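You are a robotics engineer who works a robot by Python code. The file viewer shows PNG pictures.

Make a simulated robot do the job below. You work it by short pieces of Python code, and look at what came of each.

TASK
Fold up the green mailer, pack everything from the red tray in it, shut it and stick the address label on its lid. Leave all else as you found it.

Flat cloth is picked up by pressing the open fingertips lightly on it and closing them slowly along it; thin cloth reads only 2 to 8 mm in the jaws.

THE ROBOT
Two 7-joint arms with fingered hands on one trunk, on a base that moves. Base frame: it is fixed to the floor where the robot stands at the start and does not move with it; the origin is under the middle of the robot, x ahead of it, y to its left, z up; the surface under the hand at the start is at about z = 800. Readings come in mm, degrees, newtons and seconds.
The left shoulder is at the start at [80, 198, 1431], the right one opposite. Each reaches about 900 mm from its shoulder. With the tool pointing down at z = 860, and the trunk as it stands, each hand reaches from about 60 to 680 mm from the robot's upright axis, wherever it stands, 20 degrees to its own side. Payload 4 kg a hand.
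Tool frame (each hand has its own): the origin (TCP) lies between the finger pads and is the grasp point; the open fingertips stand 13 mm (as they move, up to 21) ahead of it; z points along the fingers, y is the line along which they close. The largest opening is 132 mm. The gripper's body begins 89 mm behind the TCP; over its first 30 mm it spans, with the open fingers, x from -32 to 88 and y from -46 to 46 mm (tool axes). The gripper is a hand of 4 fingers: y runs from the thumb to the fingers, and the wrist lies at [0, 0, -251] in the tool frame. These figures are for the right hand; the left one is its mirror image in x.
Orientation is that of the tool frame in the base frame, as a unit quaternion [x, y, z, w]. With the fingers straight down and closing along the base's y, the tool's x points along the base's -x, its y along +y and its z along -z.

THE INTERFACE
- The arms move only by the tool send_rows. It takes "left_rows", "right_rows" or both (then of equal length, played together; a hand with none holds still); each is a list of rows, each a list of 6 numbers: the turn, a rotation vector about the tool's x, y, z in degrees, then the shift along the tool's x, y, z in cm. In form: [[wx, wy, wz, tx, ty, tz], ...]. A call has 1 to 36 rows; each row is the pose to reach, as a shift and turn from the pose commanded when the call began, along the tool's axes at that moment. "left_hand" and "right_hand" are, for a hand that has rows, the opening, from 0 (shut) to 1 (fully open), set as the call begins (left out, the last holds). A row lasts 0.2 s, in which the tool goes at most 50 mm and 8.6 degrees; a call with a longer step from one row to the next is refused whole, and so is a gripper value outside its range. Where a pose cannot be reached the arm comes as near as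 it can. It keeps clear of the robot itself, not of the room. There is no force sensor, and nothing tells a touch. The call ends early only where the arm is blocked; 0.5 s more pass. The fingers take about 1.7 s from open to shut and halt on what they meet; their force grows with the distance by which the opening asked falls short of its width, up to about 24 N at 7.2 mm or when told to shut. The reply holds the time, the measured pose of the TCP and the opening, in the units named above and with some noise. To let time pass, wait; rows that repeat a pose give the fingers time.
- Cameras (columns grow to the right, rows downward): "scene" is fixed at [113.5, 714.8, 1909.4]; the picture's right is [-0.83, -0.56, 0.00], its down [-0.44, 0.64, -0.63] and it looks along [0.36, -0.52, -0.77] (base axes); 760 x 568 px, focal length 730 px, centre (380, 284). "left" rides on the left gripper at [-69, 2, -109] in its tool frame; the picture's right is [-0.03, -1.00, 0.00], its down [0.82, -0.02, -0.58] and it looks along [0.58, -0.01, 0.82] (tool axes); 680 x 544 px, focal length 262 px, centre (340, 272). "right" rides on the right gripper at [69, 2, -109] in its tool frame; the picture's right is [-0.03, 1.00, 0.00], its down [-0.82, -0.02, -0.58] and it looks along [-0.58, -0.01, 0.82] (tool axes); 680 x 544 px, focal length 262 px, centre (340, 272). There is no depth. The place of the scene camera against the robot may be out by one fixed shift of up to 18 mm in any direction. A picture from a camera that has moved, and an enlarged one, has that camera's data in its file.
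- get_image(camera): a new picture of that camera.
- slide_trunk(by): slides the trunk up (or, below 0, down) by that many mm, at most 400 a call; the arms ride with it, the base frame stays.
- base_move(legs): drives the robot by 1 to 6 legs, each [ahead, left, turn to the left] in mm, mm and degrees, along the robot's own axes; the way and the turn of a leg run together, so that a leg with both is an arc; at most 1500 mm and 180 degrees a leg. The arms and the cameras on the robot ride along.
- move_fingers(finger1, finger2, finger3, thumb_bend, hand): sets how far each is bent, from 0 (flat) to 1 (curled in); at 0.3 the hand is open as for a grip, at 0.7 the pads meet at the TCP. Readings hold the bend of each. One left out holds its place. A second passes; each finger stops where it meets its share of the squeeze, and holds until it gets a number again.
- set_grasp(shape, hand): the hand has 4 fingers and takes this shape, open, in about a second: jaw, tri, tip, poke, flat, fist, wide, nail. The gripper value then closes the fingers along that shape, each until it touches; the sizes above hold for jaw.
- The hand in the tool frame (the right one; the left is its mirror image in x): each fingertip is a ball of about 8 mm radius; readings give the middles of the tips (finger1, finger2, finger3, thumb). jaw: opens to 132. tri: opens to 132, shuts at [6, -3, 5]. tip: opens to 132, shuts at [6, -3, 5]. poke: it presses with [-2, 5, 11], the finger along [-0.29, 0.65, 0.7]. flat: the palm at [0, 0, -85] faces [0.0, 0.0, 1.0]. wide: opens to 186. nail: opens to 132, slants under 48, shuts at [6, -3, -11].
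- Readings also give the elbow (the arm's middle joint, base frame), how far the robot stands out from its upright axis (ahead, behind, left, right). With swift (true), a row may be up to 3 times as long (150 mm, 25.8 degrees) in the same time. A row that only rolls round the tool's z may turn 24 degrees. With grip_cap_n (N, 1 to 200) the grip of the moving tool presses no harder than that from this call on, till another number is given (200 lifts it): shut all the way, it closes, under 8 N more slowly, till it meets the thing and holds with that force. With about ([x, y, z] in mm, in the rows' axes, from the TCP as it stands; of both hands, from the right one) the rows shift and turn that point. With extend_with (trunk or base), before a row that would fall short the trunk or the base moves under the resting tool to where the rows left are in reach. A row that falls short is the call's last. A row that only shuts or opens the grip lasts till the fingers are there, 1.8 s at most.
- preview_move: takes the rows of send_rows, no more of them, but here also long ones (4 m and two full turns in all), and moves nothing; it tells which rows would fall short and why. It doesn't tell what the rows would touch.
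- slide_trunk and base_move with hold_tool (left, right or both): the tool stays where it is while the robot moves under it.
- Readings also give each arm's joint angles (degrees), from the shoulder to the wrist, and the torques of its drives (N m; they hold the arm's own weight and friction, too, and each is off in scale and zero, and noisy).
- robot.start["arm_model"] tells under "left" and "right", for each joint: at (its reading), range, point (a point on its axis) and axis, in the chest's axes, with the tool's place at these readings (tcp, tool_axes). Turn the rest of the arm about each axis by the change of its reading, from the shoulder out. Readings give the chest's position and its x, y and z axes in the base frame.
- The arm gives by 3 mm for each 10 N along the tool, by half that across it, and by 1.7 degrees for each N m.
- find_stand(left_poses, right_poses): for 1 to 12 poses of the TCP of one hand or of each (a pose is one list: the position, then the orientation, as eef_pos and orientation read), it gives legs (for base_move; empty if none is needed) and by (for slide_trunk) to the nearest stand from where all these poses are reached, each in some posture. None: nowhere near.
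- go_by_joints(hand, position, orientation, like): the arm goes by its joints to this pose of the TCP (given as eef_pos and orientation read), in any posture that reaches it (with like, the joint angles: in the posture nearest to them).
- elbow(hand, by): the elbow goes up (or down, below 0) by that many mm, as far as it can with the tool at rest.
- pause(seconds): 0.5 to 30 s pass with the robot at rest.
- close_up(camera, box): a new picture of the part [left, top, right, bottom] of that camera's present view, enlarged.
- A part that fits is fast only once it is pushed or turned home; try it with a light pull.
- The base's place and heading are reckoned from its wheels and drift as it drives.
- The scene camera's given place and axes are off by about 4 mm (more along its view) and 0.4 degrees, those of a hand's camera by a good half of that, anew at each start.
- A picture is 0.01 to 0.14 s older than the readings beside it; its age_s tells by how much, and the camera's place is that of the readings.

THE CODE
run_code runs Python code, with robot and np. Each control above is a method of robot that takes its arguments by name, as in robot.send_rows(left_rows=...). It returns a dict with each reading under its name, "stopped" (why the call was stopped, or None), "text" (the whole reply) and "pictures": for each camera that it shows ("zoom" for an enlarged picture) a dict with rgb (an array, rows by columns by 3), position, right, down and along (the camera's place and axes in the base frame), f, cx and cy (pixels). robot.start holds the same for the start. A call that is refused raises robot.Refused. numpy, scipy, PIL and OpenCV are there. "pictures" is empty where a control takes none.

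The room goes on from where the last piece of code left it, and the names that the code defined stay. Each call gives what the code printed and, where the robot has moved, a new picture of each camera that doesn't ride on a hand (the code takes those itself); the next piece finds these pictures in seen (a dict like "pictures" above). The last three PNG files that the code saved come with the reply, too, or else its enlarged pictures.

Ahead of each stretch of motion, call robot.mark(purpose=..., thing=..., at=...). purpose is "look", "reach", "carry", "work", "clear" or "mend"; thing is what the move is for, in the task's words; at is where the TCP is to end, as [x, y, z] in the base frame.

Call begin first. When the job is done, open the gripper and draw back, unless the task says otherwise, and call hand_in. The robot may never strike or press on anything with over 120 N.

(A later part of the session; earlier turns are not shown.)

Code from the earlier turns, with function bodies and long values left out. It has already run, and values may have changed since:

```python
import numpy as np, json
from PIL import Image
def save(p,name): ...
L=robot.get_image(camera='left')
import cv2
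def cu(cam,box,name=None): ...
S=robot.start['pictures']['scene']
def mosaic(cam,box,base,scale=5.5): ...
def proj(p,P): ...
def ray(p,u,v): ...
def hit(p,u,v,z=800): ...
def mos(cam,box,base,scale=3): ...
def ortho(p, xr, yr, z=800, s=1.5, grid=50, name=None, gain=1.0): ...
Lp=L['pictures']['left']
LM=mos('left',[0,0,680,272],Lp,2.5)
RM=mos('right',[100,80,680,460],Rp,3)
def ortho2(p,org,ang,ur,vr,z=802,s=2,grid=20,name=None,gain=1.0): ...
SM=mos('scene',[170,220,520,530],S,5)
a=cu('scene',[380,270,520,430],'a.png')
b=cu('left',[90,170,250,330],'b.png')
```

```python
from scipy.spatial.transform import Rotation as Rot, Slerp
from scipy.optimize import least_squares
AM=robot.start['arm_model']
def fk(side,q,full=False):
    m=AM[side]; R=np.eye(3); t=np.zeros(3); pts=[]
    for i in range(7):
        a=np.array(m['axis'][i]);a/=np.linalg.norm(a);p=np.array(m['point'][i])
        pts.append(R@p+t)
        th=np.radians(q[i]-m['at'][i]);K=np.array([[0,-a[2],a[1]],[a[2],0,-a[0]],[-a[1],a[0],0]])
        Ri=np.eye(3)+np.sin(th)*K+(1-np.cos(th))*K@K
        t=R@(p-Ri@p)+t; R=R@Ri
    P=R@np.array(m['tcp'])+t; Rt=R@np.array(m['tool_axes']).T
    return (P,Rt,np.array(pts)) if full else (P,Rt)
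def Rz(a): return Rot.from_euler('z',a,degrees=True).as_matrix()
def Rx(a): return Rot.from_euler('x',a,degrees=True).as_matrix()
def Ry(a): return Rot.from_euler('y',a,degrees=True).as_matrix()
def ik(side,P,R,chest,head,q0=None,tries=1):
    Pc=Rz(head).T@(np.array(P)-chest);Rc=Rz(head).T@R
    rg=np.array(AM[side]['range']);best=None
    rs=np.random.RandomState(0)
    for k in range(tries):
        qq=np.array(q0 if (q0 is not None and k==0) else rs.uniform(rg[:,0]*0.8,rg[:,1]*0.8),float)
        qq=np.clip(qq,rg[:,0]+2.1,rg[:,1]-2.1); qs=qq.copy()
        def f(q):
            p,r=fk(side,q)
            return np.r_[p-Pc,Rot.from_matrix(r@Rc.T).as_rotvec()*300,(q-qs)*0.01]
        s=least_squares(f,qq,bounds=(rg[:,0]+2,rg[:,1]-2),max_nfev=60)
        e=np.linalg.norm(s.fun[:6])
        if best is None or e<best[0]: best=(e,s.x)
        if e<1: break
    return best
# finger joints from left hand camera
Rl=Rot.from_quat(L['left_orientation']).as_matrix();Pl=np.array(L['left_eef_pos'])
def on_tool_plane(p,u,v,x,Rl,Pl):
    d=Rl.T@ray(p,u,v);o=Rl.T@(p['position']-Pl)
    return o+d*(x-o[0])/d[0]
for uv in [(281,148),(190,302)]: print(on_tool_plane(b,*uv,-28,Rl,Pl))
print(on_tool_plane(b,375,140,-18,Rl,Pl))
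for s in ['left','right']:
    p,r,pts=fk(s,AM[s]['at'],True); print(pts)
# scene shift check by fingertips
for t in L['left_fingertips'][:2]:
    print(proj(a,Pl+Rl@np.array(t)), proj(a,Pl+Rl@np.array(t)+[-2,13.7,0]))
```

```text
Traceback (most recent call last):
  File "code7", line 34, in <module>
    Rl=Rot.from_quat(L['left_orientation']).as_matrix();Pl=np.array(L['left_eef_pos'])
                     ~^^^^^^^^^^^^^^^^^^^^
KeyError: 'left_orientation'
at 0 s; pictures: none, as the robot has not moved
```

```python
print(L.keys())
S0=robot.start
Rl=Rot.from_quat(S0['left_orientation']).as_matrix();Pl=np.array(S0['left_eef_pos'])
def on_tool_plane(p,u,v,x,Rl,Pl):
    d=Rl.T@ray(p,u,v);o=Rl.T@(p['position']-Pl)
    return o+d*(x-o[0])/d[0]
for uv in [(281,148),(190,302)]: print(on_tool_plane(b,*uv,-28,Rl,Pl))
print(on_tool_plane(b,375,140,-18,Rl,Pl))
for t in S0['left_fingertips'][:2]:
    print(proj(a,Pl+Rl@np.array(t)), proj(a,Pl+Rl@np.array(t)+[-2,13.7,0]))
print(proj(b,Pl+Rl@np.array(S0['left_fingertips'][0])),proj(b,Pl+Rl@np.array(S0['left_fingertips'][1])))
a2=cu('scene',[390,340,480,430],'a.png')
b2=cu('scene',[510,130,620,230],'b.png')
# side view of finger in tool plane
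def toolview(p,x,Rl,Pl,yr,zr,s=6):
    Y=np.arange(yr[0],yr[1],1/s);Z=np.arange(zr[0],zr[1],1/s)
    ZZ,YY=np.meshgrid(Z,Y,indexing='ij')
    P=Pl+np.stack([np.full_like(YY,x),YY,ZZ],-1)@Rl.T
    uv=proj(p,P).astype(np.float32)
    im=cv2.remap(p['rgb'],uv[...,0]-.5,uv[...,1]-.5,cv2.INTER_CUBIC)
    for y in range(yr[0],yr[1],10):
        cv2.putText(im,str(y),(int((y-yr[0])*s)-8,10),0,0.35,(255,255,0),1)
        for zz in range(zr[0],zr[1],10):
            cv2.drawMarker(im,(int((y-yr[0])*s),int((zz-zr[0])*s)),(255,255,0),cv2.MARKER_CROSS,4,1)
            if y==yr[0]: cv2.putText(im,str(zz),(0,int((zz-zr[0])*s)),0,0.35,(255,255,0),1)
    return im
Image.fromarray(toolview(Lp,-24,Rl,Pl,(-100,100),(-110,30),5)).save('c.png')
```

```text
dict_keys(['stopped', 'text', 'taken', 'pictures'])
[-28.          70.94150178 -18.16804781]
[-28.          60.59802261 -48.76798541]
[-18.          76.89935979   7.91736436]
[274.38243251 448.24175463] [260.81811034 474.33593527]
[351.16345798 489.60747275] [338.0119249  516.31340657]
[381.10663736 143.75546708] [463.71620197 360.75168827]
at 0 s; pictures: a.png, b.png, c.png
```

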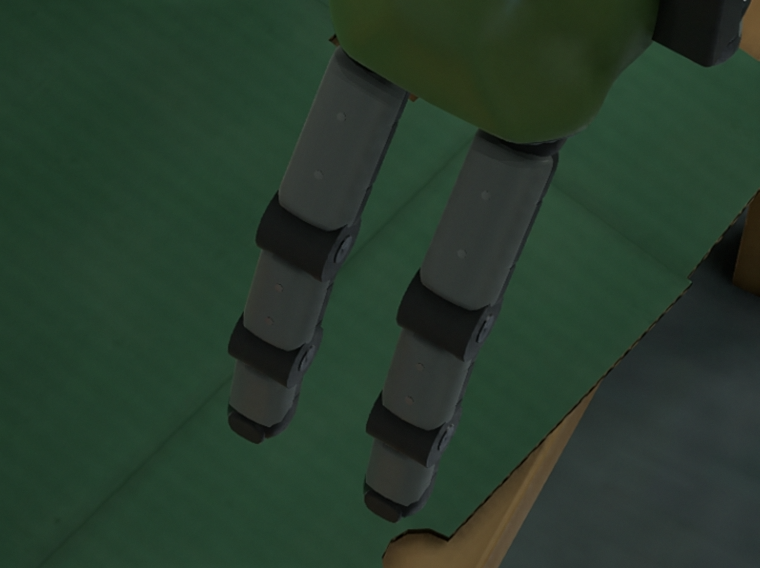

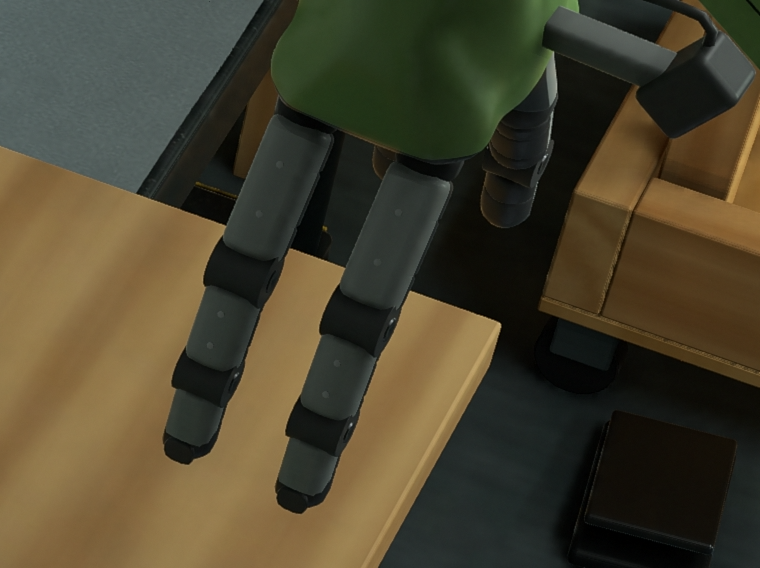

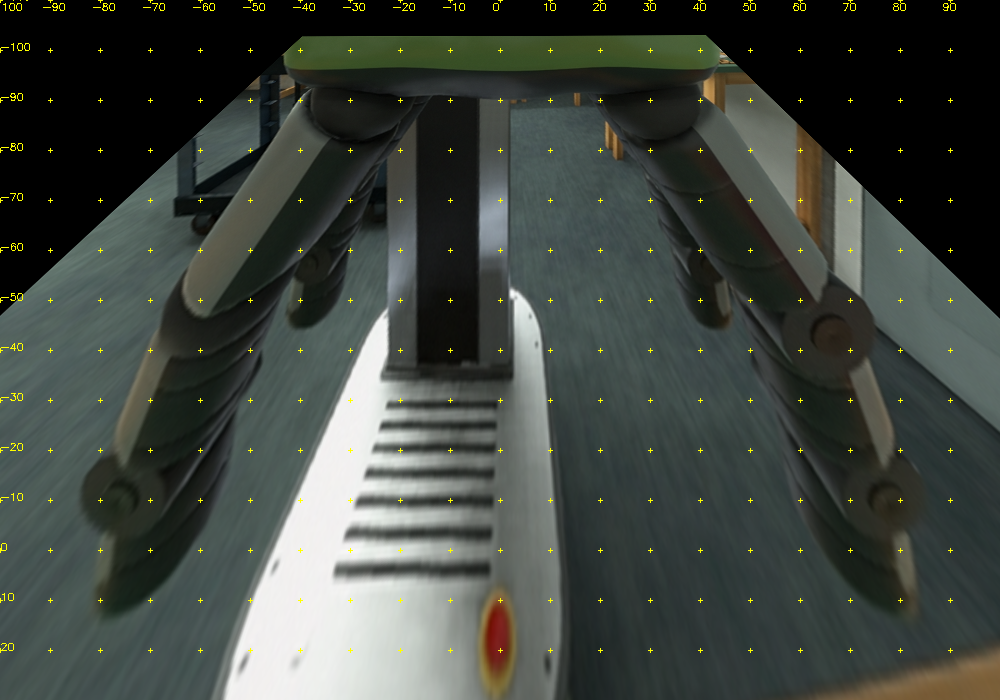

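```python
def unit(v): v=np.array(v,float); return v/np.linalg.norm(v)
def ori(z,y):
    z=unit(z);y=np.array(y,float);y=unit(y-z*(y@z));return np.stack([np.cross(y,z),y,z],1)
BX=dict(c=np.array([513.5,131.5,800.]),a=-8.4)
def W(p): return BX['c']+Rz(BX['a'])@np.array(p,float)
def WR(R): return Rz(BX['a'])@R
def Bp(P): return Rz(BX['a']).T@(np.array(P,float)-BX['c'])
NR=ori([0,0,-1],[0,1,0]); NL=ori([0,0,-1],[0,-1,0])
def tcp_from(pt,R,off): return np.array(pt,float)-R@np.array(off,float)
keys=[]
keys.append(('left','hold',[-10,55,14],Ry(-10)@NL))
# front wall: thumb side near; camera to the right or left
for nm,yaw in [('fw camR',90),('fw camL',-90)]:
    R=Ry(-45)@Rz(yaw)@NR; s=1 if yaw==90 else -1
    keys.append(('right',nm,tcp_from([-160,-90,0],R,[0,74*s,5]),R))
R=Rz(30)@Ry(-45)@Rz(-90)@NR; keys.append(('right','fw camL30',tcp_from([-160,-90,0],R,[0,-74,5]),R))
R=Rz(30)@Ry(-45)@Rz(90)@NR; keys.append(('right','fw camR30',tcp_from([-160,-90,0],R,[0,74,5]),R))
R=Rx(70)@NR; keys.append(('right','ear',tcp_from([125,-195,10],R,[0,-74,5]),R))
keys.append(('right','ear in',tcp_from([125,-108,10],R,[0,-74,5]),R))
R2=Ry(-65)@Rx(70)@NR; R2=Rx(70)@Rz(65)@NR
keys.append(('right','back up',tcp_from([70,-108,55],R2,[18,-74,5]),R2))
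R=Rx(60)@NR; keys.append(('right','side',tcp_from([0,-285,10],R,[0,-74,5]),R))
keys.append(('right','roll',[0,-110,50],NR))
R=Rx(-55)@NL; keys.append(('left','lside',tcp_from([0,285,10],R,[0,-74,5]),R))
keys.append(('left','roll',[0,110,50],NL))
keys.append(('right','hold',[-10,-55,14],NR))
keys.append(('left','item',Bp([725,485,825]),NL))
keys.append(('left','item2',Bp([670,570,825]),NL))
keys.append(('right','label',Bp([660,-235,880]),ori([1,0,-0.2],[0,0,1])))
keys.append(('right','label2',[-50,-20,100],ori([1,0,-0.2],[0,0,1])))
q0={'right':S0['right_joint angles'],'left':[-10.6,-40.9,61.9,87.8,126.2,139.8,47]}
for base,hd,zc in [((0,0),0,1300),((0,190),-8.4,1300),((50,180),-8.4,1300),((50,180),-8.4,1200),((90,170),-8.4,1300)]:
    print(base,hd,zc)
    for s,nm,p,R in keys:
        e,q=ik(s,W(p),WR(R),np.array([base[0],base[1],zc]),hd,q0[s],1)
        print('   ',s,nm,round(e,1),np.round(q).astype(int))
```

```text
(0, 0) 0 1300
    left hold 0.0 [ -1 -13  48  70 142 117  43]
    right fw camR 0.0 [-64 -32  53  79 105 103  38]
    right fw camL 81.2 [-62  11 -12 126  82 146 170]
    right fw camL30 46.9 [-48  -3 -12 133 136  96 170]
    right fw camR30 0.0 [-56 -42  51  91 132  75  18]
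    right ear 161.2 [ 13  41 -12  76 162 162  24]
    right ear in 198.3 [  4  41 -12  82 162 161  36]
    right back up 164.6 [  1  27 -12 107 162 162 -20]
    right side 70.2 [ 20  19 -12 103 162 162  26]
    right roll 0.0 [-28   8  39  60 129 137  75]
    left lside 33.7 [ 38  65 -12  21 162 143  -9]
    left roll 0.0 [  5  -1  51  56 130 134  26]
    right hold 0.0 [-34  16  32  52 137 123  89]
    left item 75.0 [ 24  71 -12  19 156  82  34]
    left item2 68.6 [ 32  71 -12  19 156  83  26]
    right label 71.8 [  3   7 -12 108 162  39 170]
    right label2 174.9 [-69  19 -12 119  70 131 170]
(0, 190) -8.4 1300
    left hold 0.0 [-18  -9  45  69 138 117  68]
    right fw camR 0.0 [-40 -54  49 102 129  75  24]
    right fw camL 54.1 [-26 -15 -12 142 139  94 170]
    right fw camL30 11.6 [-24 -21 -12 140 162  74 154]
    right fw camR30 11.6 [-24 -21 -12 140 162  74 -26]
    right ear 121.1 [ 21  52 -12  50 162 162   4]
    right ear in 148.6 [ 13  49 -12  59 162 162  13]
    right back up 110.8 [ 14  21  19  58 162 162 -51]
    right side 13.5 [ 30  26  11  53 162 162   1]
    right roll 0.0 [-13   1  45  62 127 138  51]
    left lside 0.0 [ 32  25  16  50 162 158   3]
    left roll 0.0 [ -9  -2  50  60 128 137  48]
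    right hold 0.0 [-20   3  40  59 134 128  64]
    left item 15.6 [ 19  70 -12  19 154  89  45]
    left item2 0.0 [ 28  53   5  27 148 102  31]
    right label 92.4 [  7  17 -12  95 162  35 170]
    right label2 131.8 [-21 -16 -12 135 162  44 170]
(50, 180) -8.4 1300
    left hold 0.0 [-20 -20  48  78 136 119  69]
    right fw camR 0.0 [-52 -60  47 107 120  81  35]
    right fw camL 71.6 [-28 -24  -6 145 139  96 170]
    right fw camL30 1.8 [-30 -32 -10 144 162  66 162]
    right fw camR30 1.9 [-30 -32 -10 144 162  66 -18]
    right ear 95.7 [ 22  49 -12  51 162 162   2]
    right ear in 128.8 [ 13  44 -12  64 162 162  13]
    right back up 106.0 [ 17  -2  54  41 162 162 -57]
    right side 1.7 [ 33   3  45  40 162 162  -2]
    right roll 0.0 [-15 -11  50  71 124 143  49]
    left lside 0.0 [ 35   5  48  36 156 162  -6]
    left roll 0.0 [-10 -16  57  68 126 140  46]
    right hold 0.0 [-23  -8  44  68 131 133  64]
    left item 0.0 [ 20  44  14  32 145 108  35]
    left item2 0.0 [ 30  31  25  38 142 115  22]
    right label 90.5 [  8   9 -12 105 162  36 170]
    right label2 146.2 [-22 -23 -12 140 162  44 170]
(50, 180) -8.4 1200
    left hold 0.0 [-20 -23  65  78 121 142  53]
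    right fw camR 0.0 [-52 -61  53 121 115 100  16]
    right fw camL 21.6 [-50 -26  12 145 103 126 170]
    right fw camL30 0.0 [-29 -54  35 136 157  84 154]
    right fw camR30 0.0 [-28 -62  44 130 158  80 -24]
    right ear 89.6 [ 20  41  29  18 162 162   3]
    right ear in 118.3 [  9  40   5  63 162 162  25]
    right back up 106.0 [ 17  -8  93   8 162 162 -56]
    right side 1.8 [ 33  -4  87   6 162 162  -2]
    right roll 0.0 [-15 -18  79  56 108 162  33]
    left lside 2.7 [ 35  -1  86   4 157 162  -5]
    left roll 0.0 [-10 -22  85  53 113 156  33]
    right hold 0.0 [-23 -10  61  67 108 162  41]
    left item 0.0 [ 20  39  28  36 133 130  23]
    left item2 0.0 [ 30  29  39  38 129 135   9]
    right label 69.8 [  8  10 -12 116 162  45 170]
    right label2 103.4 [-64  -2  -5 145  83 117 170]
(90, 170) -8.4 1300
    left hold 0.0 [-22 -29  50  86 135 120  70]
    right fw camR 0.0 [-67 -63  47 110 111  90  44]
    right fw camL 87.4 [-17 -42  -2 145 160  71 170]
    right fw camL30 8.0 [-36 -40  -8 145 159  62 170]
    right fw camR30 0.0 [-42 -64  33 122 154  55   2]
    right ear 84.9 [ 22  45 -12  53 162 162   1]
    right ear in 120.2 [ 12  38 -12  72 162 162  15]
    right back up 101.1 [ 20 -17  72  34 162 162 -62]
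    right side 0.0 [ 36 -11  64  32 160 162  -7]
    right roll 0.0 [-18 -19  52  79 121 146  49]
    left lside 0.0 [ 39  -7  66  25 154 162 -11]
    left roll 0.0 [-10 -26  61  74 125 141  45]
    right hold 0.0 [-26 -16  47  75 129 135  66]
    left item 0.0 [ 22  28  27  40 141 117  29]
    left item2 0.0 [ 33  20  34  44 139 121  16]
    right label 89.9 [  8   2 -12 112 162  36 170]
    right label2 160.6 [-23 -29 -12 144 162  44 170]
at 0 s; pictures: none, as the robot has not moved
```

```python
def ik_all(side,P,R,chest,head):
    out=[]
    for q5 in (-120,0,120):
        for q6 in (-110,110):
            for q7 in (-100,80):
                e,q=ik(side,P,R,chest,head,[0,-10,45,70,q5,q6,q7],1)
                if e<1 and not any(np.sign(o[5])==np.sign(q[5]) for o in out): out.append(q)
    return out
base,hd,zc=(50,180),-8.4,1280
for s,nm,p,R in keys:
    print(s,nm,[list(np.round(q).astype(int)) for q in ik_all(s,W(p),WR(R),np.array([base[0],base[1],zc]),hd)])
```

```text
left hold [[np.int64(-20), np.int64(-35), np.int64(79), np.int64(55), np.int64(32), np.int64(-109), np.int64(-35)], [np.int64(-20), np.int64(-4), np.int64(19), np.int64(101), np.int64(125), np.int64(136), np.int64(58)]]
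right fw camR [[np.int64(-52), np.int64(-61), np.int64(48), np.int64(110), np.int64(-12), np.int64(-84), np.int64(-100)], [np.int64(-52), np.int64(-43), np.int64(22), np.int64(127), np.int64(118), np.int64(91), np.int64(25)]]
right fw camL [[np.int64(-52), np.int64(-61), np.int64(48), np.int64(110), np.int64(-12), np.int64(-84), np.int64(80)], [np.int64(-52), np.int64(-56), np.int64(42), np.int64(114), np.int64(119), np.int64(86), np.int64(-150)]]
right fw camL30 [[np.int64(-29), np.int64(-58), np.int64(35), np.int64(122), np.int64(18), np.int64(-63), np.int64(15)], [np.int64(-29), np.int64(-41), np.int64(7), np.int64(138), np.int64(162), np.int64(70), np.int64(159)]]
right fw camR30 [[np.int64(-29), np.int64(-58), np.int64(35), np.int64(122), np.int64(18), np.int64(-63), np.int64(-165)], [np.int64(-29), np.int64(-40), np.int64(6), np.int64(139), np.int64(162), np.int64(70), np.int64(-21)]]
right ear [[np.int64(21), np.int64(38), np.int64(19), np.int64(16), np.int64(-162), np.int64(129), np.int64(20)], [np.int64(21), np.int64(39), np.int64(21), np.int64(13), np.int64(110), np.int64(-128), np.int64(-68)]]
right ear in [[np.int64(12), np.int64(26), np.int64(29), np.int64(24), np.int64(-153), np.int64(120), np.int64(35)], [np.int64(12), np.int64(25), np.int64(30), np.int64(23), np.int64(109), np.int64(-120), np.int64(-64)]]
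right back up [[np.int64(16), np.int64(-9), np.int64(49), np.int64(54), np.int64(-160), np.int64(135), np.int64(-28)], [np.int64(16), np.int64(-11), np.int64(53), np.int64(50), np.int64(119), np.int64(-134), np.int64(-109)]]
right side [[np.int64(33), np.int64(0), np.int64(74), np.int64(4), np.int64(108), np.int64(-144), np.int64(-61)]]
right roll [[np.int64(-15), np.int64(-26), np.int64(93), np.int64(31), np.int64(41), np.int64(-121), np.int64(-33)], [np.int64(-15), np.int64(-3), np.int64(36), np.int64(84), np.int64(108), np.int64(162), np.int64(33)]]
left lside [[np.int64(35), np.int64(3), np.int64(73), np.int64(4), np.int64(104), np.int64(-145), np.int64(-62)], [np.int64(35), np.int64(2), np.int64(58), np.int64(29), np.int64(156), np.int64(162), np.int64(-6)]]
left roll [[np.int64(-10), np.int64(-29), np.int64(93), np.int64(34), np.int64(42), np.int64(-122), np.int64(-38)], [np.int64(-10), np.int64(-6), np.int64(39), np.int64(84), np.int64(108), np.int64(162), np.int64(28)]]
right hold [[np.int64(-23), np.int64(-22), np.int64(84), np.int64(32), np.int64(38), np.int64(-116), np.int64(-28)], [np.int64(-23), np.int64(9), np.int64(12), np.int64(94), np.int64(115), np.int64(153), np.int64(49)]]
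left item [[np.int64(20), np.int64(40), np.int64(29), np.int64(19), np.int64(34), np.int64(-106), np.int64(-77)], [np.int64(20), np.int64(45), np.int64(7), np.int64(42), np.int64(141), np.int64(116), np.int64(31)]]
left item2 [[np.int64(30), np.int64(27), np.int64(42), np.int64(22), np.int64(36), np.int64(-111), np.int64(-84)], [np.int64(30), np.int64(35), np.int64(13), np.int64(52), np.int64(136), np.int64(125), np.int64(16)]]
right label [[np.int64(20), np.int64(-19), np.int64(50), np.int64(54), np.int64(-113), np.int64(24), np.int64(98)], [np.int64(20), np.int64(-11), np.int64(30), np.int64(71), np.int64(68), np.int64(-26), np.int64(-56)]]
right label2 [[np.int64(-65), np.int64(-44), np.int64(41), np.int64(92), np.int64(-56), np.int64(-78), np.int64(108)], [np.int64(-65), np.int64(-52), np.int64(56), np.int64(81), np.int64(79), np.int64(77), np.int64(-111)]]
at 0 s; pictures: none, as the robot has not moved
```

```python
keys=[k for k in keys if not k[1].startswith('fw')]
R=Rz(-45)@Rx(45)@NR
keys.append(('right','fw',tcp_from([-163,-108,-4],R,[-18,-38,12]),R))
keys.append(('right','fw2',tcp_from([-61,-108,58],R,[-18,-38,12]),R))
qn=[0,-10,45,60,60,-110,-30]
for base,hd,zc in [((40,170),-8.4,1250),((60,160),-8.4,1270),((60,160),-8.4,1220)]:
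    print(base,hd,zc)
    for s,nm,p,R in keys:
        e,q=ik(s,W(p),WR(R),np.array([base[0],base[1],zc]),hd,qn,1)
        pp,rr,pts=fk(s,q,True)
        print('   ',s,nm,round(e,1),np.round(q).astype(int),'elbow z',round(pts[3][2]+zc))
for uv in [(40,195),(90,280),(90,310),(228,365),(0,400)]: print(uv,hit(Lp,*uv,z=0).round())
print(hit(Lp,385,176,z=150))
```

```text
(40, 170) -8.4 1250
    left hold 0.0 [ -18  -22   58   77   43 -129  -26] elbow z 979
    right ear 0.0 [  19   35   20   27  116 -133  -56] elbow z 1046
    right ear in 0.0 [  10   26   26   34  111 -122  -55] elbow z 1023
    right back up 0.0 [  14   -5   41   64  123 -136  -99] elbow z 968
    right side 0.0 [  31   -3   70   20  121 -155  -43] elbow z 1051
    right roll 0.0 [ -17  -16   72   54   57 -144  -16] elbow z 1026
    left lside 0.0 [  36    5   70   11  116 -157  -48] elbow z 1074
    left roll 0.0 [  -8  -19   73   58   59 -146  -23] elbow z 1021
    right hold 0.0 [ -24  -11   62   56   52 -137  -14] elbow z 1008
    left item 0.0 [  21   46   17   32   39 -116  -72] elbow z 1088
    left item2 0.0 [  31   35   26   39   43 -124  -78] elbow z 1061
    right label 0.0 [ 18 -13  34  72  56 -27 -43] elbow z 944
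    right label2 0.0 [-65 -33  26 106 -51 -80  98] elbow z 938
    right fw 0.0 [-11 -64  36 124  47 -70 -21] elbow z 1011
    right fw2 0.0 [ -6 -48  51 113  56 -95  -7] elbow z 973
(60, 160) -8.4 1270
    left hold 0.0 [ -18  -26   55   81   41 -126  -29] elbow z 990
    right ear 0.0 [  19   27   25   30  115 -133  -56] elbow z 1047
    right ear in 0.0 [  10   20   29   37  111 -121  -56] elbow z 1027
    right back up 0.0 [  14   -9   40   67  122 -135 -102] elbow z 979
    right side 0.0 [  32   -9   71   25  120 -155  -45] elbow z 1057
    right roll 0.0 [ -19  -20   70   60   55 -142  -16] elbow z 1032
    left lside 0.0 [  38    1   71   12  114 -158  -51] elbow z 1085
    left roll 0.0 [  -8  -23   70   65   57 -144  -25] elbow z 1026
    right hold 0.0 [ -26  -15   60   60   50 -134  -14] elbow z 1016
    left item 0.0 [  23   39   21   35   39 -117  -74] elbow z 1086
    left item2 0.0 [  33   30   28   42   42 -123  -80] elbow z 1064
    right label 0.0 [ 18 -16  32  75  60 -25 -49] elbow z 957
    right label2 0.0 [-70 -33  26 102 -52 -85 106] elbow z 959
    right fw 0.0 [-18 -64  30 126  41 -61 -19] elbow z 1037
    right fw2 0.0 [ -8 -51  47 115  52 -88 -10] elbow z 995
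(60, 160) -8.4 1220
    left hold 0.0 [ -18  -29   65   80   48 -136  -22] elbow z 958
    right ear 0.0 [  19   22   36   32  121 -138  -45] elbow z 1006
    right ear in 0.0 [  10   15   37   41  114 -125  -46] elbow z 985
    right back up 0.0 [  14  -11   47   70  127 -139  -91] elbow z 939
    right side 0.0 [  32  -12   86   14  124 -158  -40] elbow z 1047
    right roll 0.0 [ -19  -23   84   52   60 -148  -11] elbow z 1016
    left lside 4.9 [  38   -1   84    4  120 -162  -44] elbow z 1068
    left roll 0.0 [  -8  -28   85   56   62 -150  -20] elbow z 1012
    right hold 0.0 [ -26  -18   73   55   56 -142   -8] elbow z 994
    left item 0.0 [  23   38   27   37   45 -128  -67] elbow z 1048
    left item2 0.0 [  33   29   33   43   50 -134  -73] elbow z 1029
    right label 0.0 [ 18 -19  39  79  50 -31 -34] elbow z 916
    right label2 0.0 [-70 -34  29 110 -48 -88  98] elbow z 911
    right fw 0.0 [-18 -64  29 135  42 -72 -11] elbow z 988
    right fw2 0.0 [ -8 -52  53 119  56 -99  -1] elbow z 948
(40, 195) [  25. 1394.    0.]
(90, 280) [-423. 1420.    0.]
(90, 310) [-638. 1532.    0.]
(228, 365) [-1132.   866.     0.]
(0, 400) [-1624.  2733.     0.]
[178.70147612 -15.67258568 150.        ]
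at 0 s; pictures: none, as the robot has not moved
```

```python
last={}
cmd={}
def quat(R): return Rot.from_matrix(R).as_quat().tolist()
def meas(s,r=None):
    r=r or last
    return np.array(r[s+'_eef_pos'],float),Rot.from_quat(r[s+'_orientation']).as_matrix()
def upd(r,quiet=False):
    last.update({k:v for k,v in r.items() if k not in('pictures','text')})
    if r.get('stopped'): print('STOPPED:',r['stopped'])
    return r
def show(*sides):
    for s in sides:
        P,R=meas(s)
        e=''
        if s in cmd: e=' err(box) %s rot %s'%(np.round(Rz(BX['a']).T@(P-cmd[s][0]),1),np.round(Rz(BX['a']).T@Rot.from_matrix(R@cmd[s][1].T).as_rotvec(degrees=True),1))
        print(s,'B',np.round(Bp(P),1),'w',last[s+'_width'],e,'q',np.round(last[s+'_joint angles']).astype(int).tolist())
def mark(p,t,at): robot.mark(purpose=p,thing=t,at=[float(x) for x in at])
RH=Ry(-8)@NL
PH=np.array([-10,60,14.])
mark('reach','green mailer',W(PH+[0,0,40]))
r=upd(robot.base_move(legs=[[35,169,-8.6]])); print(r['text'])
```

```text
clock: 2.1
left_eef_pos: [427.7, 256.9, 971.2]
left_orientation: [0.075, 0.997, 0.0, -0.001]
left_width: 131.8
left_shape: jaw
left_bend: [0.3, 0.3, 0.3, 0.3]
left_fingertips: [[-18.6, 74.6, 5.3], [18.1, 73.3, 5.3], [18.1, -73.7, 4.4], [-18.9, -73.4, 5.3]]
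left_joint angles: [-10.6, -40.8, 61.9, 87.7, 126.1, 139.9, -133.3]
left_joint torques: [0.19, 4.3, 9.34, 7.05, -0.02, 0.03, 0.01]
left_elbow: [143.1, 353.6, 1160.4]
right_eef_pos: [387.8, -141.1, 1035.8]
right_orientation: [0.075, 0.997, -0.001, 0.0]
right_width: 131.9
right_shape: jaw
right_bend: [0.3, 0.3, 0.3, 0.3]
right_fingertips: [[18.5, 74.6, 4.9], [-18.0, 73.6, 5.4], [-17.7, -73.7, 5.7], [17.8, -74.3, 5.5]]
right_joint angles: [10.7, -40.3, 75.2, 81.3, 111.9, 157.3, 11.2]
right_joint torques: [-0.03, 4.85, 10.78, 6.45, -0.08, -0.04, 0.09]
right_elbow: [111.8, -45.1, 1184.9]
trunk travel left (down, up): [-840.0, 0.0]
robot x, y, heading: [42.8, 169.8, -8.5]
stands out: [456.0, 275.0, 282.0, 336.0]
chest position: [49.4, 169.2, 1431.0]
chest axes: [[0.9888, -0.149, -0.0015], [0.149, 0.9888, -0.0015], [0.0017, 0.0013, 1.0]]
at 2 s; pictures: scene
```

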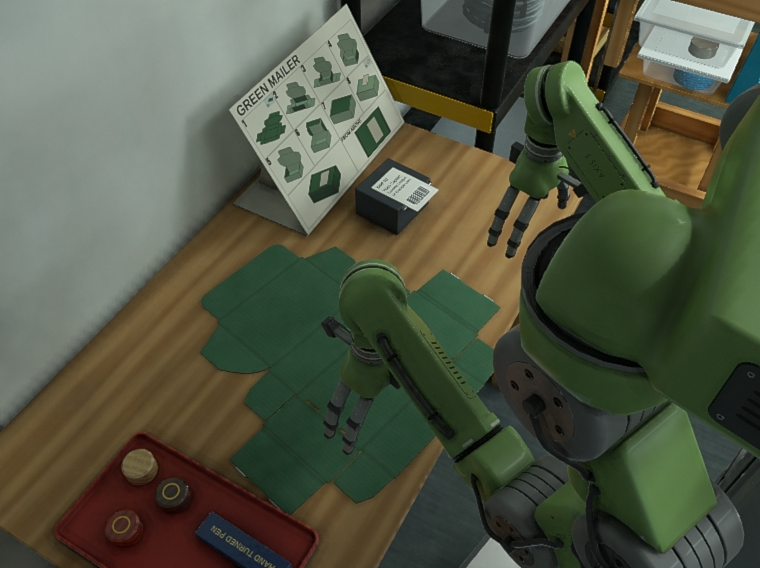

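```python
def img(cam): 
    return robot.get_image(camera=cam)['pictures'][cam]
def himg(cam,scale=2):
    p=img(cam); h,w=p['rgb'].shape[:2]
    return mos(cam,[0,0,w,h],p,scale)
cal=[]
cal.append(himg('left',2.5)); cal.append(himg('right',2.5)); save(cal[0],'l0.png')
chest=np.array([49.4,169.2,1431.]);HD=-8.5
PL=W(PH+[0,0,160+35]);RL_=WR(RH)
e,q=ik('left',PL,RL_,chest,HD,qn);print(e,q.round())
mark('reach','green mailer',PL)
r=upd(robot.go_by_joints(hand='left',position=PL.tolist(),orientation=quat(RL_),like=q.tolist()))
cmd['left']=(PL,RL_); print(r['text'])
```

```text
0.0013388461215892618 [ -17.  -24.   62.   76.   48. -135.  -23.]
STOPPED: stopped (right hand): the arm was blocked (arm near the robot's body); the commanded pose is now the measured one
clock: 6.5
left_eef_pos: [513.2, 82.9, 975.6]
left_orientation: [0.91, -0.069, 0.279, 0.298]
left_width: 131.8
left_shape: jaw
left_bend: [0.3, 0.3, 0.3, 0.3]
left_fingertips: [[-18.6, 74.6, 5.3], [18.1, 73.3, 5.3], [18.1, -73.7, 4.4], [-18.9, -73.4, 5.3]]
left_joint angles: [-18.1, -45.0, 60.6, 78.4, 39.3, -59.5, -63.6]
left_joint torques: [0.05, 4.63, 9.41, 7.61, 0.33, 0.79, -0.01]
left_elbow: [120.3, 366.7, 1160.7]
right_eef_pos: [385.6, -142.5, 1036.7]
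right_orientation: [0.075, 0.997, 0.0, 0.0]
right_width: 131.9
right_shape: jaw
right_bend: [0.3, 0.3, 0.3, 0.3]
right_fingertips: [[18.5, 74.6, 4.9], [-18.0, 73.6, 5.4], [-17.7, -73.7, 5.7], [17.8, -74.3, 5.5]]
right_joint angles: [10.7, -40.8, 76.2, 80.9, 111.4, 157.8, 10.7]
right_joint torques: [-0.37, 5.15, 10.6, 6.4, 0.05, -0.11, 0.14]
right_elbow: [111.8, -45.1, 1184.9]
trunk travel left (down, up): [-837.0, 3.0]
robot x, y, heading: [42.8, 169.7, -8.5]
stands out: [515.0, 275.0, 303.0, 338.0]
chest position: [48.9, 165.9, 1427.4]
chest axes: [[0.9888, -0.149, -0.0004], [0.149, 0.9888, 0.0003], [0.0003, -0.0004, 1.0]]
stopped (right hand): the arm was blocked (arm near the robot's body); the commanded pose is now the measured one
at 6 s; pictures: scene, l0.png
```

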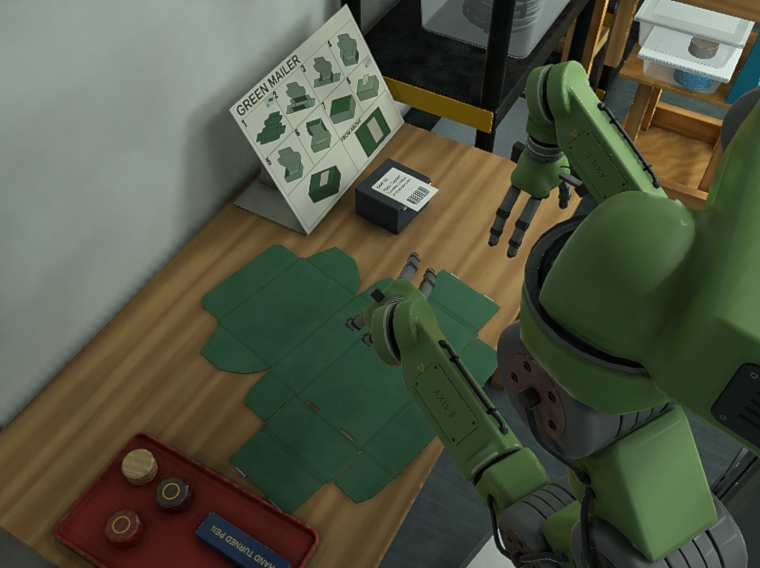

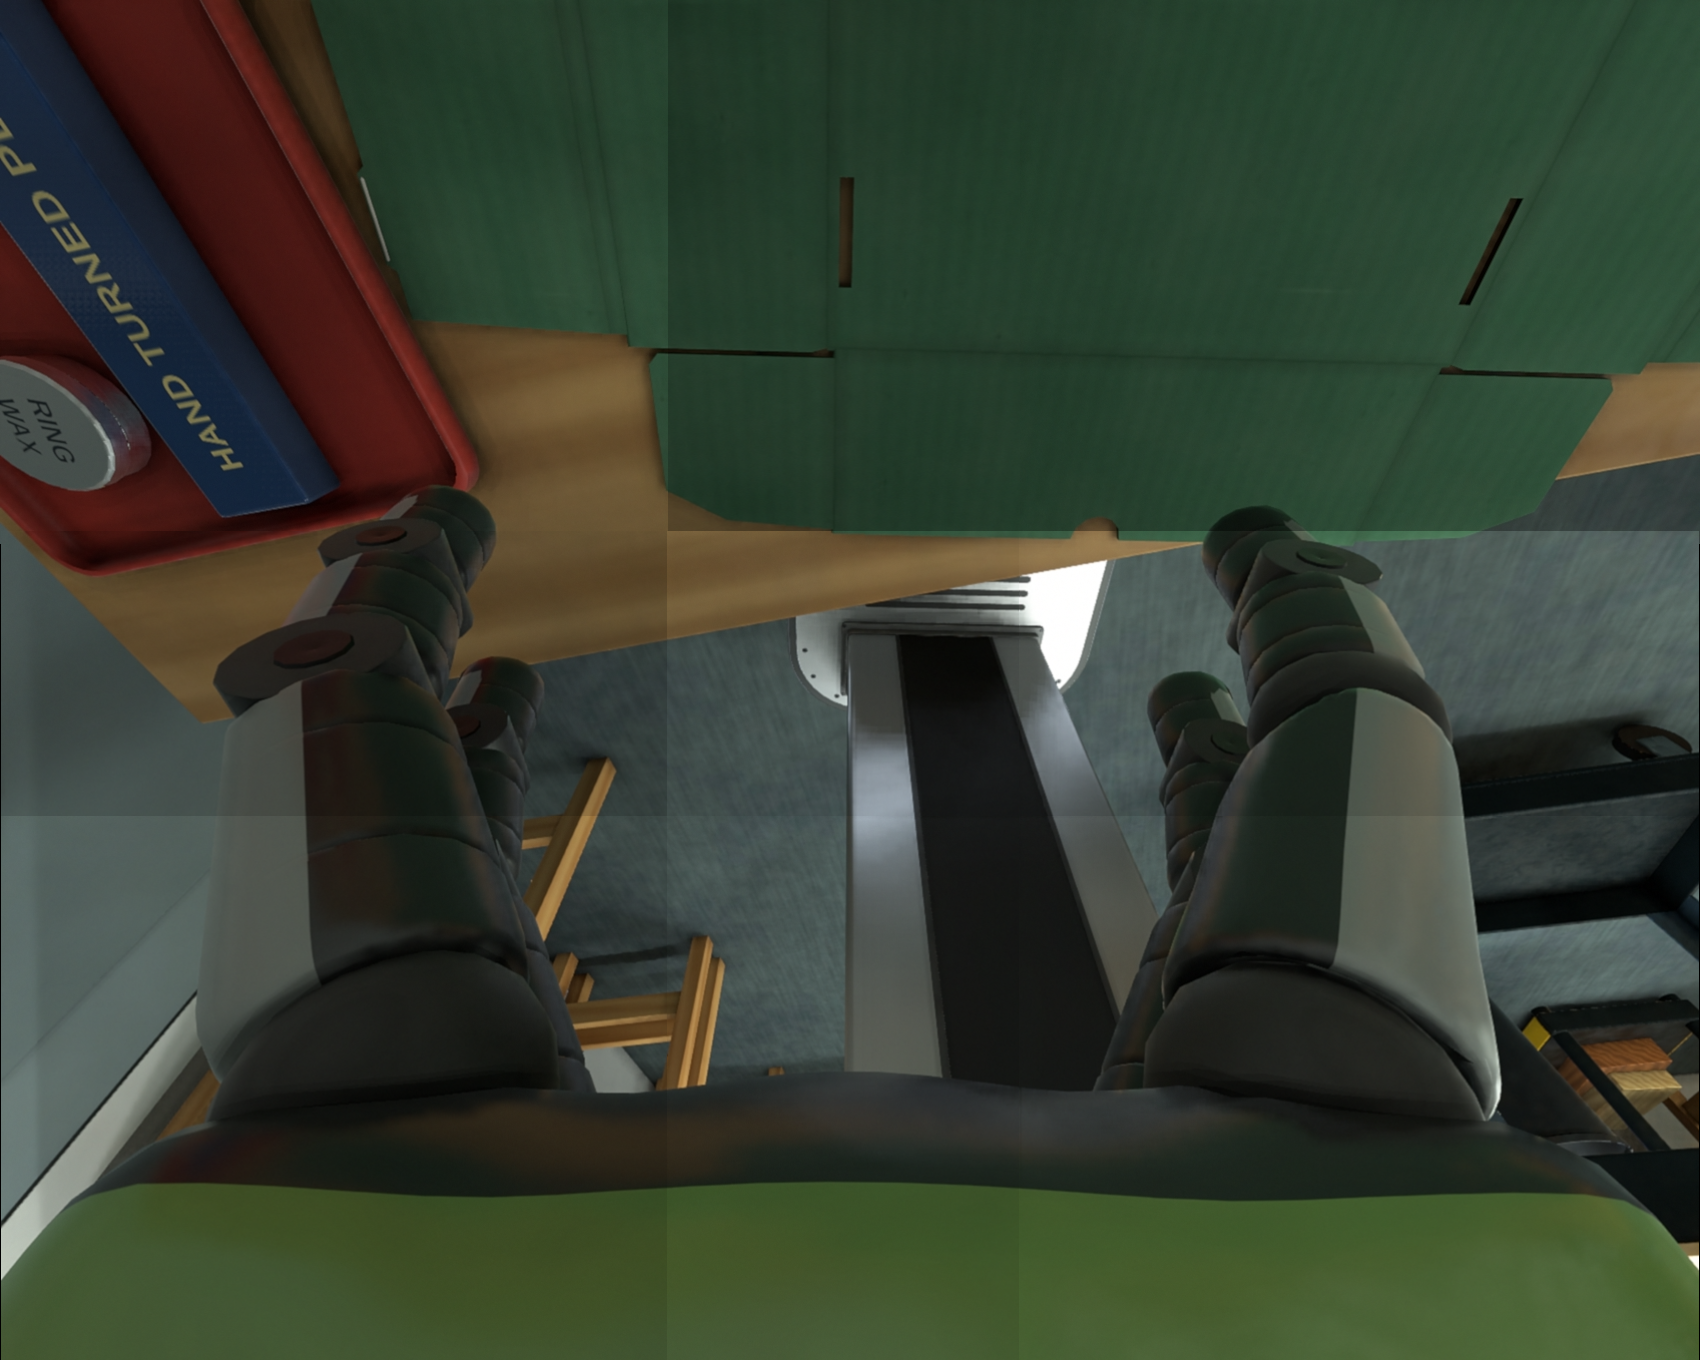

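```python
cmd['left']=meas('left');cmd['right']=meas('right')
def chestpose(): return np.array(last['chest position']),np.degrees(np.arctan2(last['chest axes'][0][1],last['chest axes'][0][0]))
def fkw(s,q):
    c,h=chestpose();p,r,pts=fk(s,q,True);return c+Rz(h)@p,Rz(h)@r,c+pts@Rz(h).T
RF=Rz(-45)@Rx(45)@NR
PF=tcp_from([-175,-112,0],RF,[-18,-38,12])
c,h=chestpose()
e,qf=ik('right',W(PF+[0,0,160+35]),WR(RF),c,h,qn);print(e,qf.round())
qa=np.array(last['right_joint angles'])
for t in np.linspace(0,1,9):
    p,r,pts=fkw('right',qa+(qf-qa)*t);print(round(t,2),Bp(p).round(),(Rz(8.4)@r[:,2]).round(2),Bp(pts[5]).round())
qa=np.array([-10.6,-40.8,61.9,87.7,126.1,139.9,-133.3])
for t in np.linspace(0,1,9):
    p,r,pts=fkw('left',qa+(q-qa)*t);print(round(t,2),Bp(p).round(),(qa+(q-qa)*t).round())
print(Bp(meas('right')[0]),Bp(meas('left')[0]))
_=ortho2(cal[0],BX['c'],BX['a'],(-180,60),(-200,520),s=2,name='o_l.png',gain=1.5)
_=ortho2(cal[1],BX['c'],BX['a'],(-180,390),(-450,200),s=2,name='o_r.png',gain=1.5)
```

```text
0.006775340795277215 [-13. -64.  29. 134.  46. -72. -17.]
0.0 [ -86. -289.  236.] [-0. -0. -1.] [ -86. -289.  488.]
0.12 [ -87. -398.  249.] [ 0.07 -0.51 -0.86] [-105. -271.  464.]
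0.25 [ -64. -462.  319.] [ 0.25 -0.83 -0.5 ] [-128. -254.  444.]
0.38 [ -25. -455.  411.] [ 0.51 -0.86 -0.07] [-154. -240.  428.]
0.5 [  12. -376.  478.] [ 0.77 -0.59  0.25] [-182. -228.  415.]
0.62 [  24. -255.  487.] [ 0.94 -0.14  0.32] [-211. -219.  407.]
0.75 [  -4. -138.  432.] [0.95 0.3  0.11] [-242. -214.  403.]
0.88 [-74. -73. 332.] [ 0.78  0.55 -0.29] [-272. -212.  404.]
1.0 [-175.  -86.  230.] [ 0.5   0.5  -0.71] [-300. -212.  408.]
0.0 [-106.  111.  170.] [ -11.  -41.   62.   88.  126.  140. -133.]
0.12 [ 10. 212. 224.] [ -11.  -39.   62.   86.  116.  106. -120.]
0.25 [105. 236. 348.] [ -12.  -37.   62.   85.  106.   71. -106.]
0.38 [155. 167. 472.] [-13. -35.  62.  83.  97.  37. -92.]
0.5 [156.  38. 526.] [-14. -33.  62.  82.  87.   3. -78.]
0.62 [121. -84. 484.] [-15. -30.  62.  80.  77. -32. -65.]
0.75 [  72. -131.  371.] [-16. -28.  62.  79.  67. -66. -51.]
0.88 [ 26. -76. 255.] [ -17.  -26.   62.   77.   57. -100.  -37.]
1.0 [-10.  56. 205.] [ -17.  -24.   62.   76.   48. -135.  -23.]
[ -86.50118156 -289.74463858  236.7       ] [  6.80285349 -48.12246029 175.6       ]
at 6 s; pictures: o_l.png, o_r.png
```

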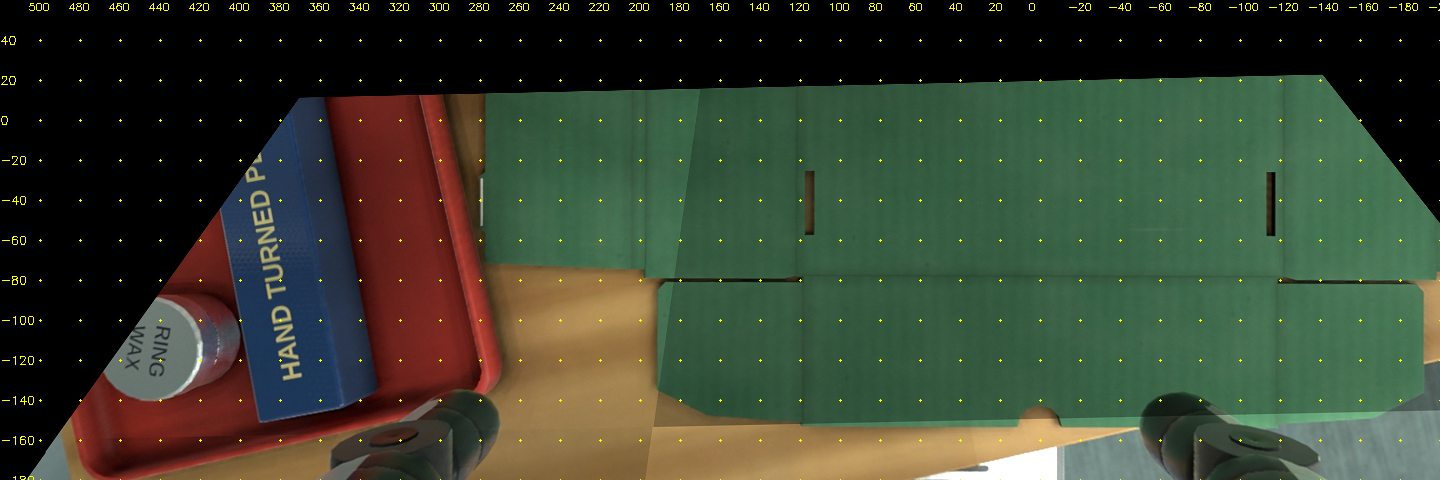

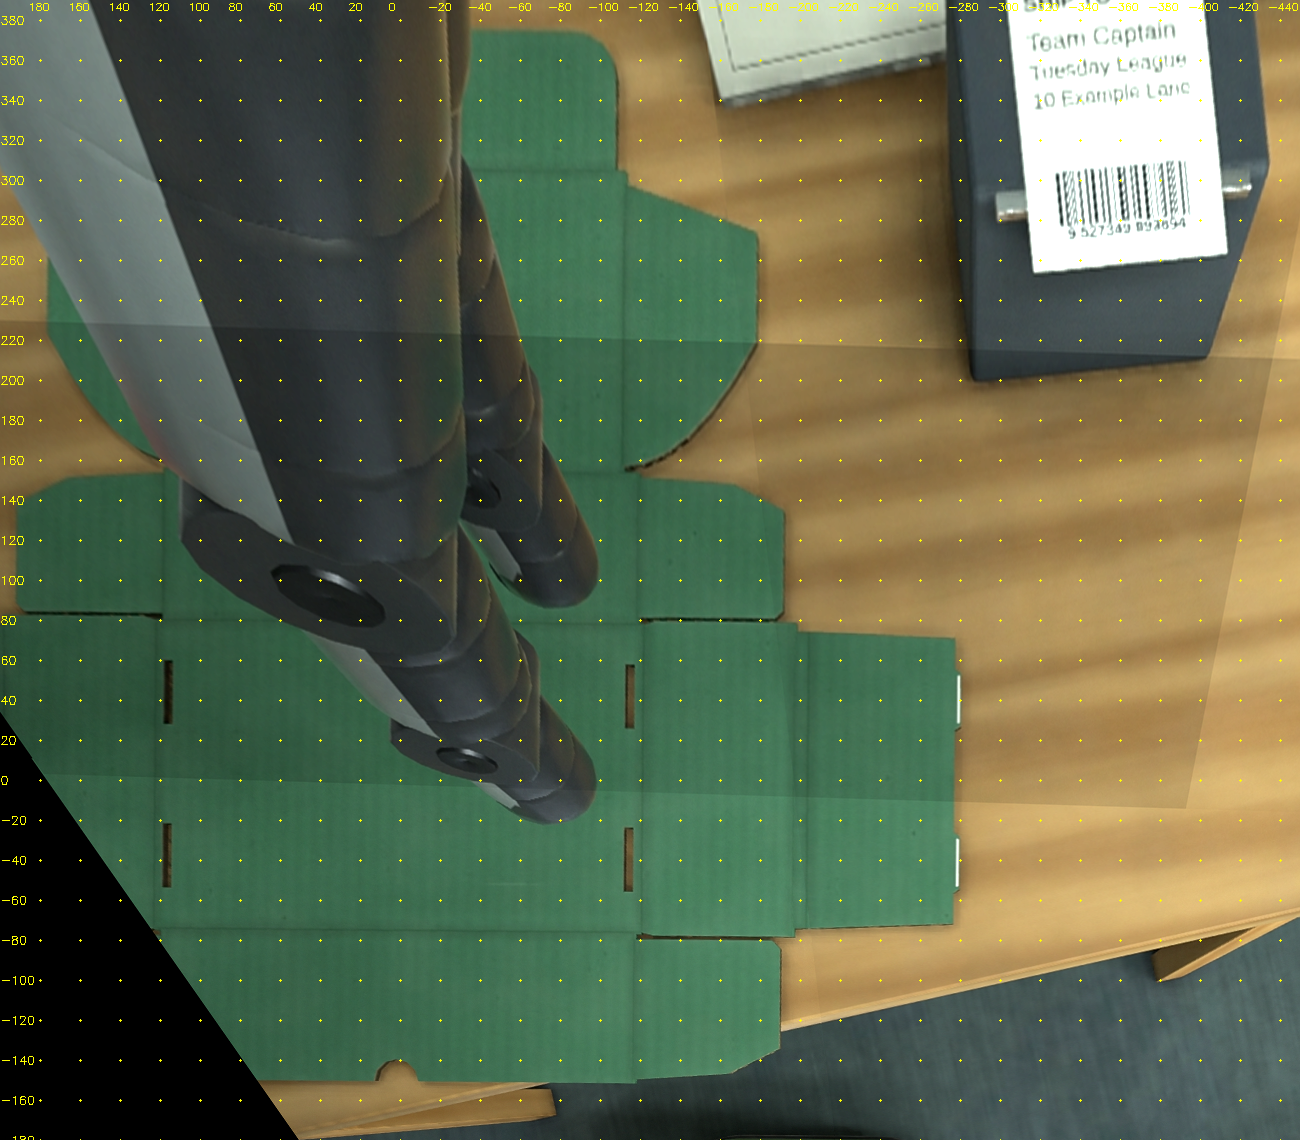

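```python
def rang(Ra,Rb): return np.degrees(Rot.from_matrix(Ra.T@Rb).magnitude())
def lerp(a,b,t):
    return (a[0]+(b[0]-a[0])*t, a[1]@Rot.from_rotvec(Rot.from_matrix(a[1].T@b[1]).as_rotvec()*t).as_matrix())
def cB(s): return (Bp(cmd[s][0]),Rz(BX['a']).T@cmd[s][1])
def plan(s,vias,step=35,rstep=7,start=None):
    """vias in box frame: (p,R[,step]); returns list of box-frame poses, one per row"""
    cur=start or cB(s); dense=[cur]; cost=[0]
    for v in vias:
        st=v[2] if len(v)>2 else step
        nx=(np.array(v[0],float),v[1])
        c=max(np.linalg.norm(nx[0]-cur[0])/st,rang(cur[1],nx[1])/rstep,1e-6)
        dense.append(nx);cost.append(cost[-1]+c);cur=nx
    n=int(np.ceil(cost[-1]-1e-6));n=max(n,1);out=[]
    for t in np.linspace(0,cost[-1],n+1)[1:]:
        i=min(max(np.searchsorted(cost,t-1e-9),1),len(cost)-1)
        out.append(lerp(dense[i-1],dense[i],(t-cost[i-1])/(cost[i]-cost[i-1])))
    return out
def torows(s,poses):
    P0,R0=cmd[s];rows=[]
    for p,R in poses:
        rows.append([float(x) for x in np.r_[Rot.from_matrix(R0.T@WR(R)).as_rotvec(degrees=True),R0.T@(W(p)-P0)/10]])
    return rows
def run(left=None,right=None,lh=None,rh=None,**kw):
    n=max(len(left or []),len(right or []))
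    P={}
    if left: P['left']=list(left)+[left[-1]]*(n-len(left))
    if right: P['right']=list(right)+[right[-1]]*(n-len(right))
    nch=int(np.ceil(n/36));sz=int(np.ceil(n/nch))
    for i in range(0,n,sz):
        a=dict(kw)
        for s in P: a[s+'_rows']=torows(s,P[s][i:i+sz])
        if i==0:
            if lh is not None: a['left_hand']=float(lh)
            if rh is not None: a['right_hand']=float(rh)
        r=upd(robot.send_rows(**a))
        extra=[l for l in r['text'].split('\n') if not any(l.startswith(k) for k in ('clock','left_','right_','trunk travel','robot x','stands out','chest '))]
        if extra: print('\n'.join(extra))
        if r['stopped']:
            for s in P: cmd[s]=meas(s)
            break
        for s in P:
            p,R=P[s][i:i+sz][-1];cmd[s]=(W(p),WR(R))
    show(*P)
    return r
def prev(s,poses):
    k=max(1,int(np.ceil(len(poses)/36)))
    ps=poses[::-1][::k][::-1]
    r=robot.preview_move(**{s+'_rows':torows(s,ps)});print(r['text'])
pl=plan('left',[(PH+[0,0,195],RH)])
prev('left',pl)
mark('reach','green mailer',W(PH+[0,0,195]))
run(left=pl,lh=0.38)
print(last['left_fingertips'],last['left_bend'])
```

```text
every row is in reach
left fingertips at the last pose, as now bent (base frame): [[484.0, 121.0, 1000.0], [519.0, 116.0, 1006.0], [541.0, 262.0, 1005.0], [505.0, 268.0, 1000.0]]
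left joints allow a turn about the tool's z of: [150.0, -200.0]
left B [-11.   60.1 208.6] w 49.8  err(box) [-1.   0.1 -0.4] rot [-0.1  0.2 -0. ] q [-17, -37, 86, 57, 39, -121, -32]
[[-18.4, 32.8, 5.1], [18.1, 32.9, 4.8], [17.6, -33.4, 4.9], [-17.6, -33.6, 4.9]] [0.55, 0.55, 0.55, 0.55]
at 9 s; pictures: scene
```

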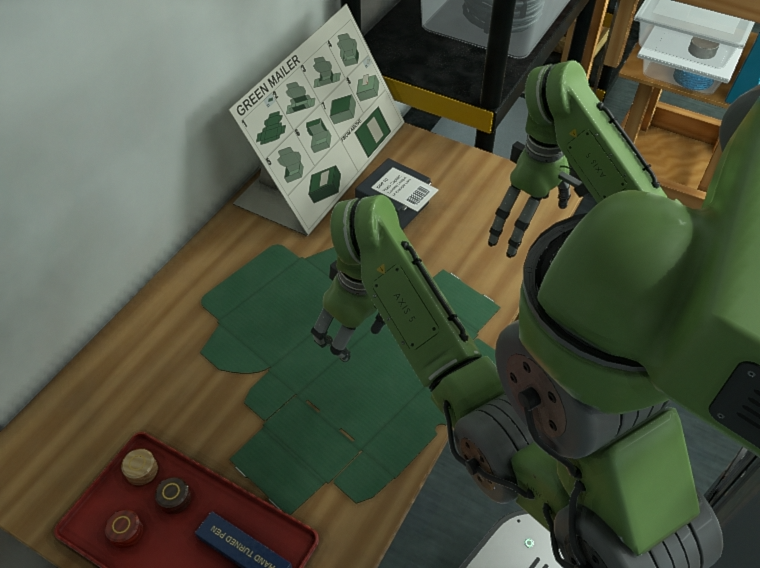

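```python
PFh=np.array([-130,-170,235.])
c,h=chestpose()
e,qf=ik('right',W(PFh),WR(RF),c,h,qn);print(e,qf.round())
mark('reach','green mailer front wall',W(PFh))
r=upd(robot.go_by_joints(hand='right',position=W(PFh).tolist(),orientation=quat(WR(RF)),like=qf.tolist()))
cmd['right']=(W(PFh),WR(RF)) if not r['stopped'] else meas('right')
print(r['text']);show('left','right')
```

```text
0.0029081320420805408 [  26.  -61.   44.  120.   76. -106.  -34.]
Traceback (most recent call last):
  File "code16", line 6, in <module>
    r=upd(robot.go_by_joints(hand='right',position=W(PFh).tolist(),orientation=quat(WR(RF)),like=qf.tolist()))
          ~~~~~~~~~~~~~~~~~~^^^^^^^^^^^^^^^^^^^^^^^^^^^^^^^^^^^^^^^^^^^^^^^^^^^^^^^^^^^^^^^^^^^^^^^^^^^^^^^^^
Refused: it found no way there; nothing moved
at 9 s; pictures: scene
```

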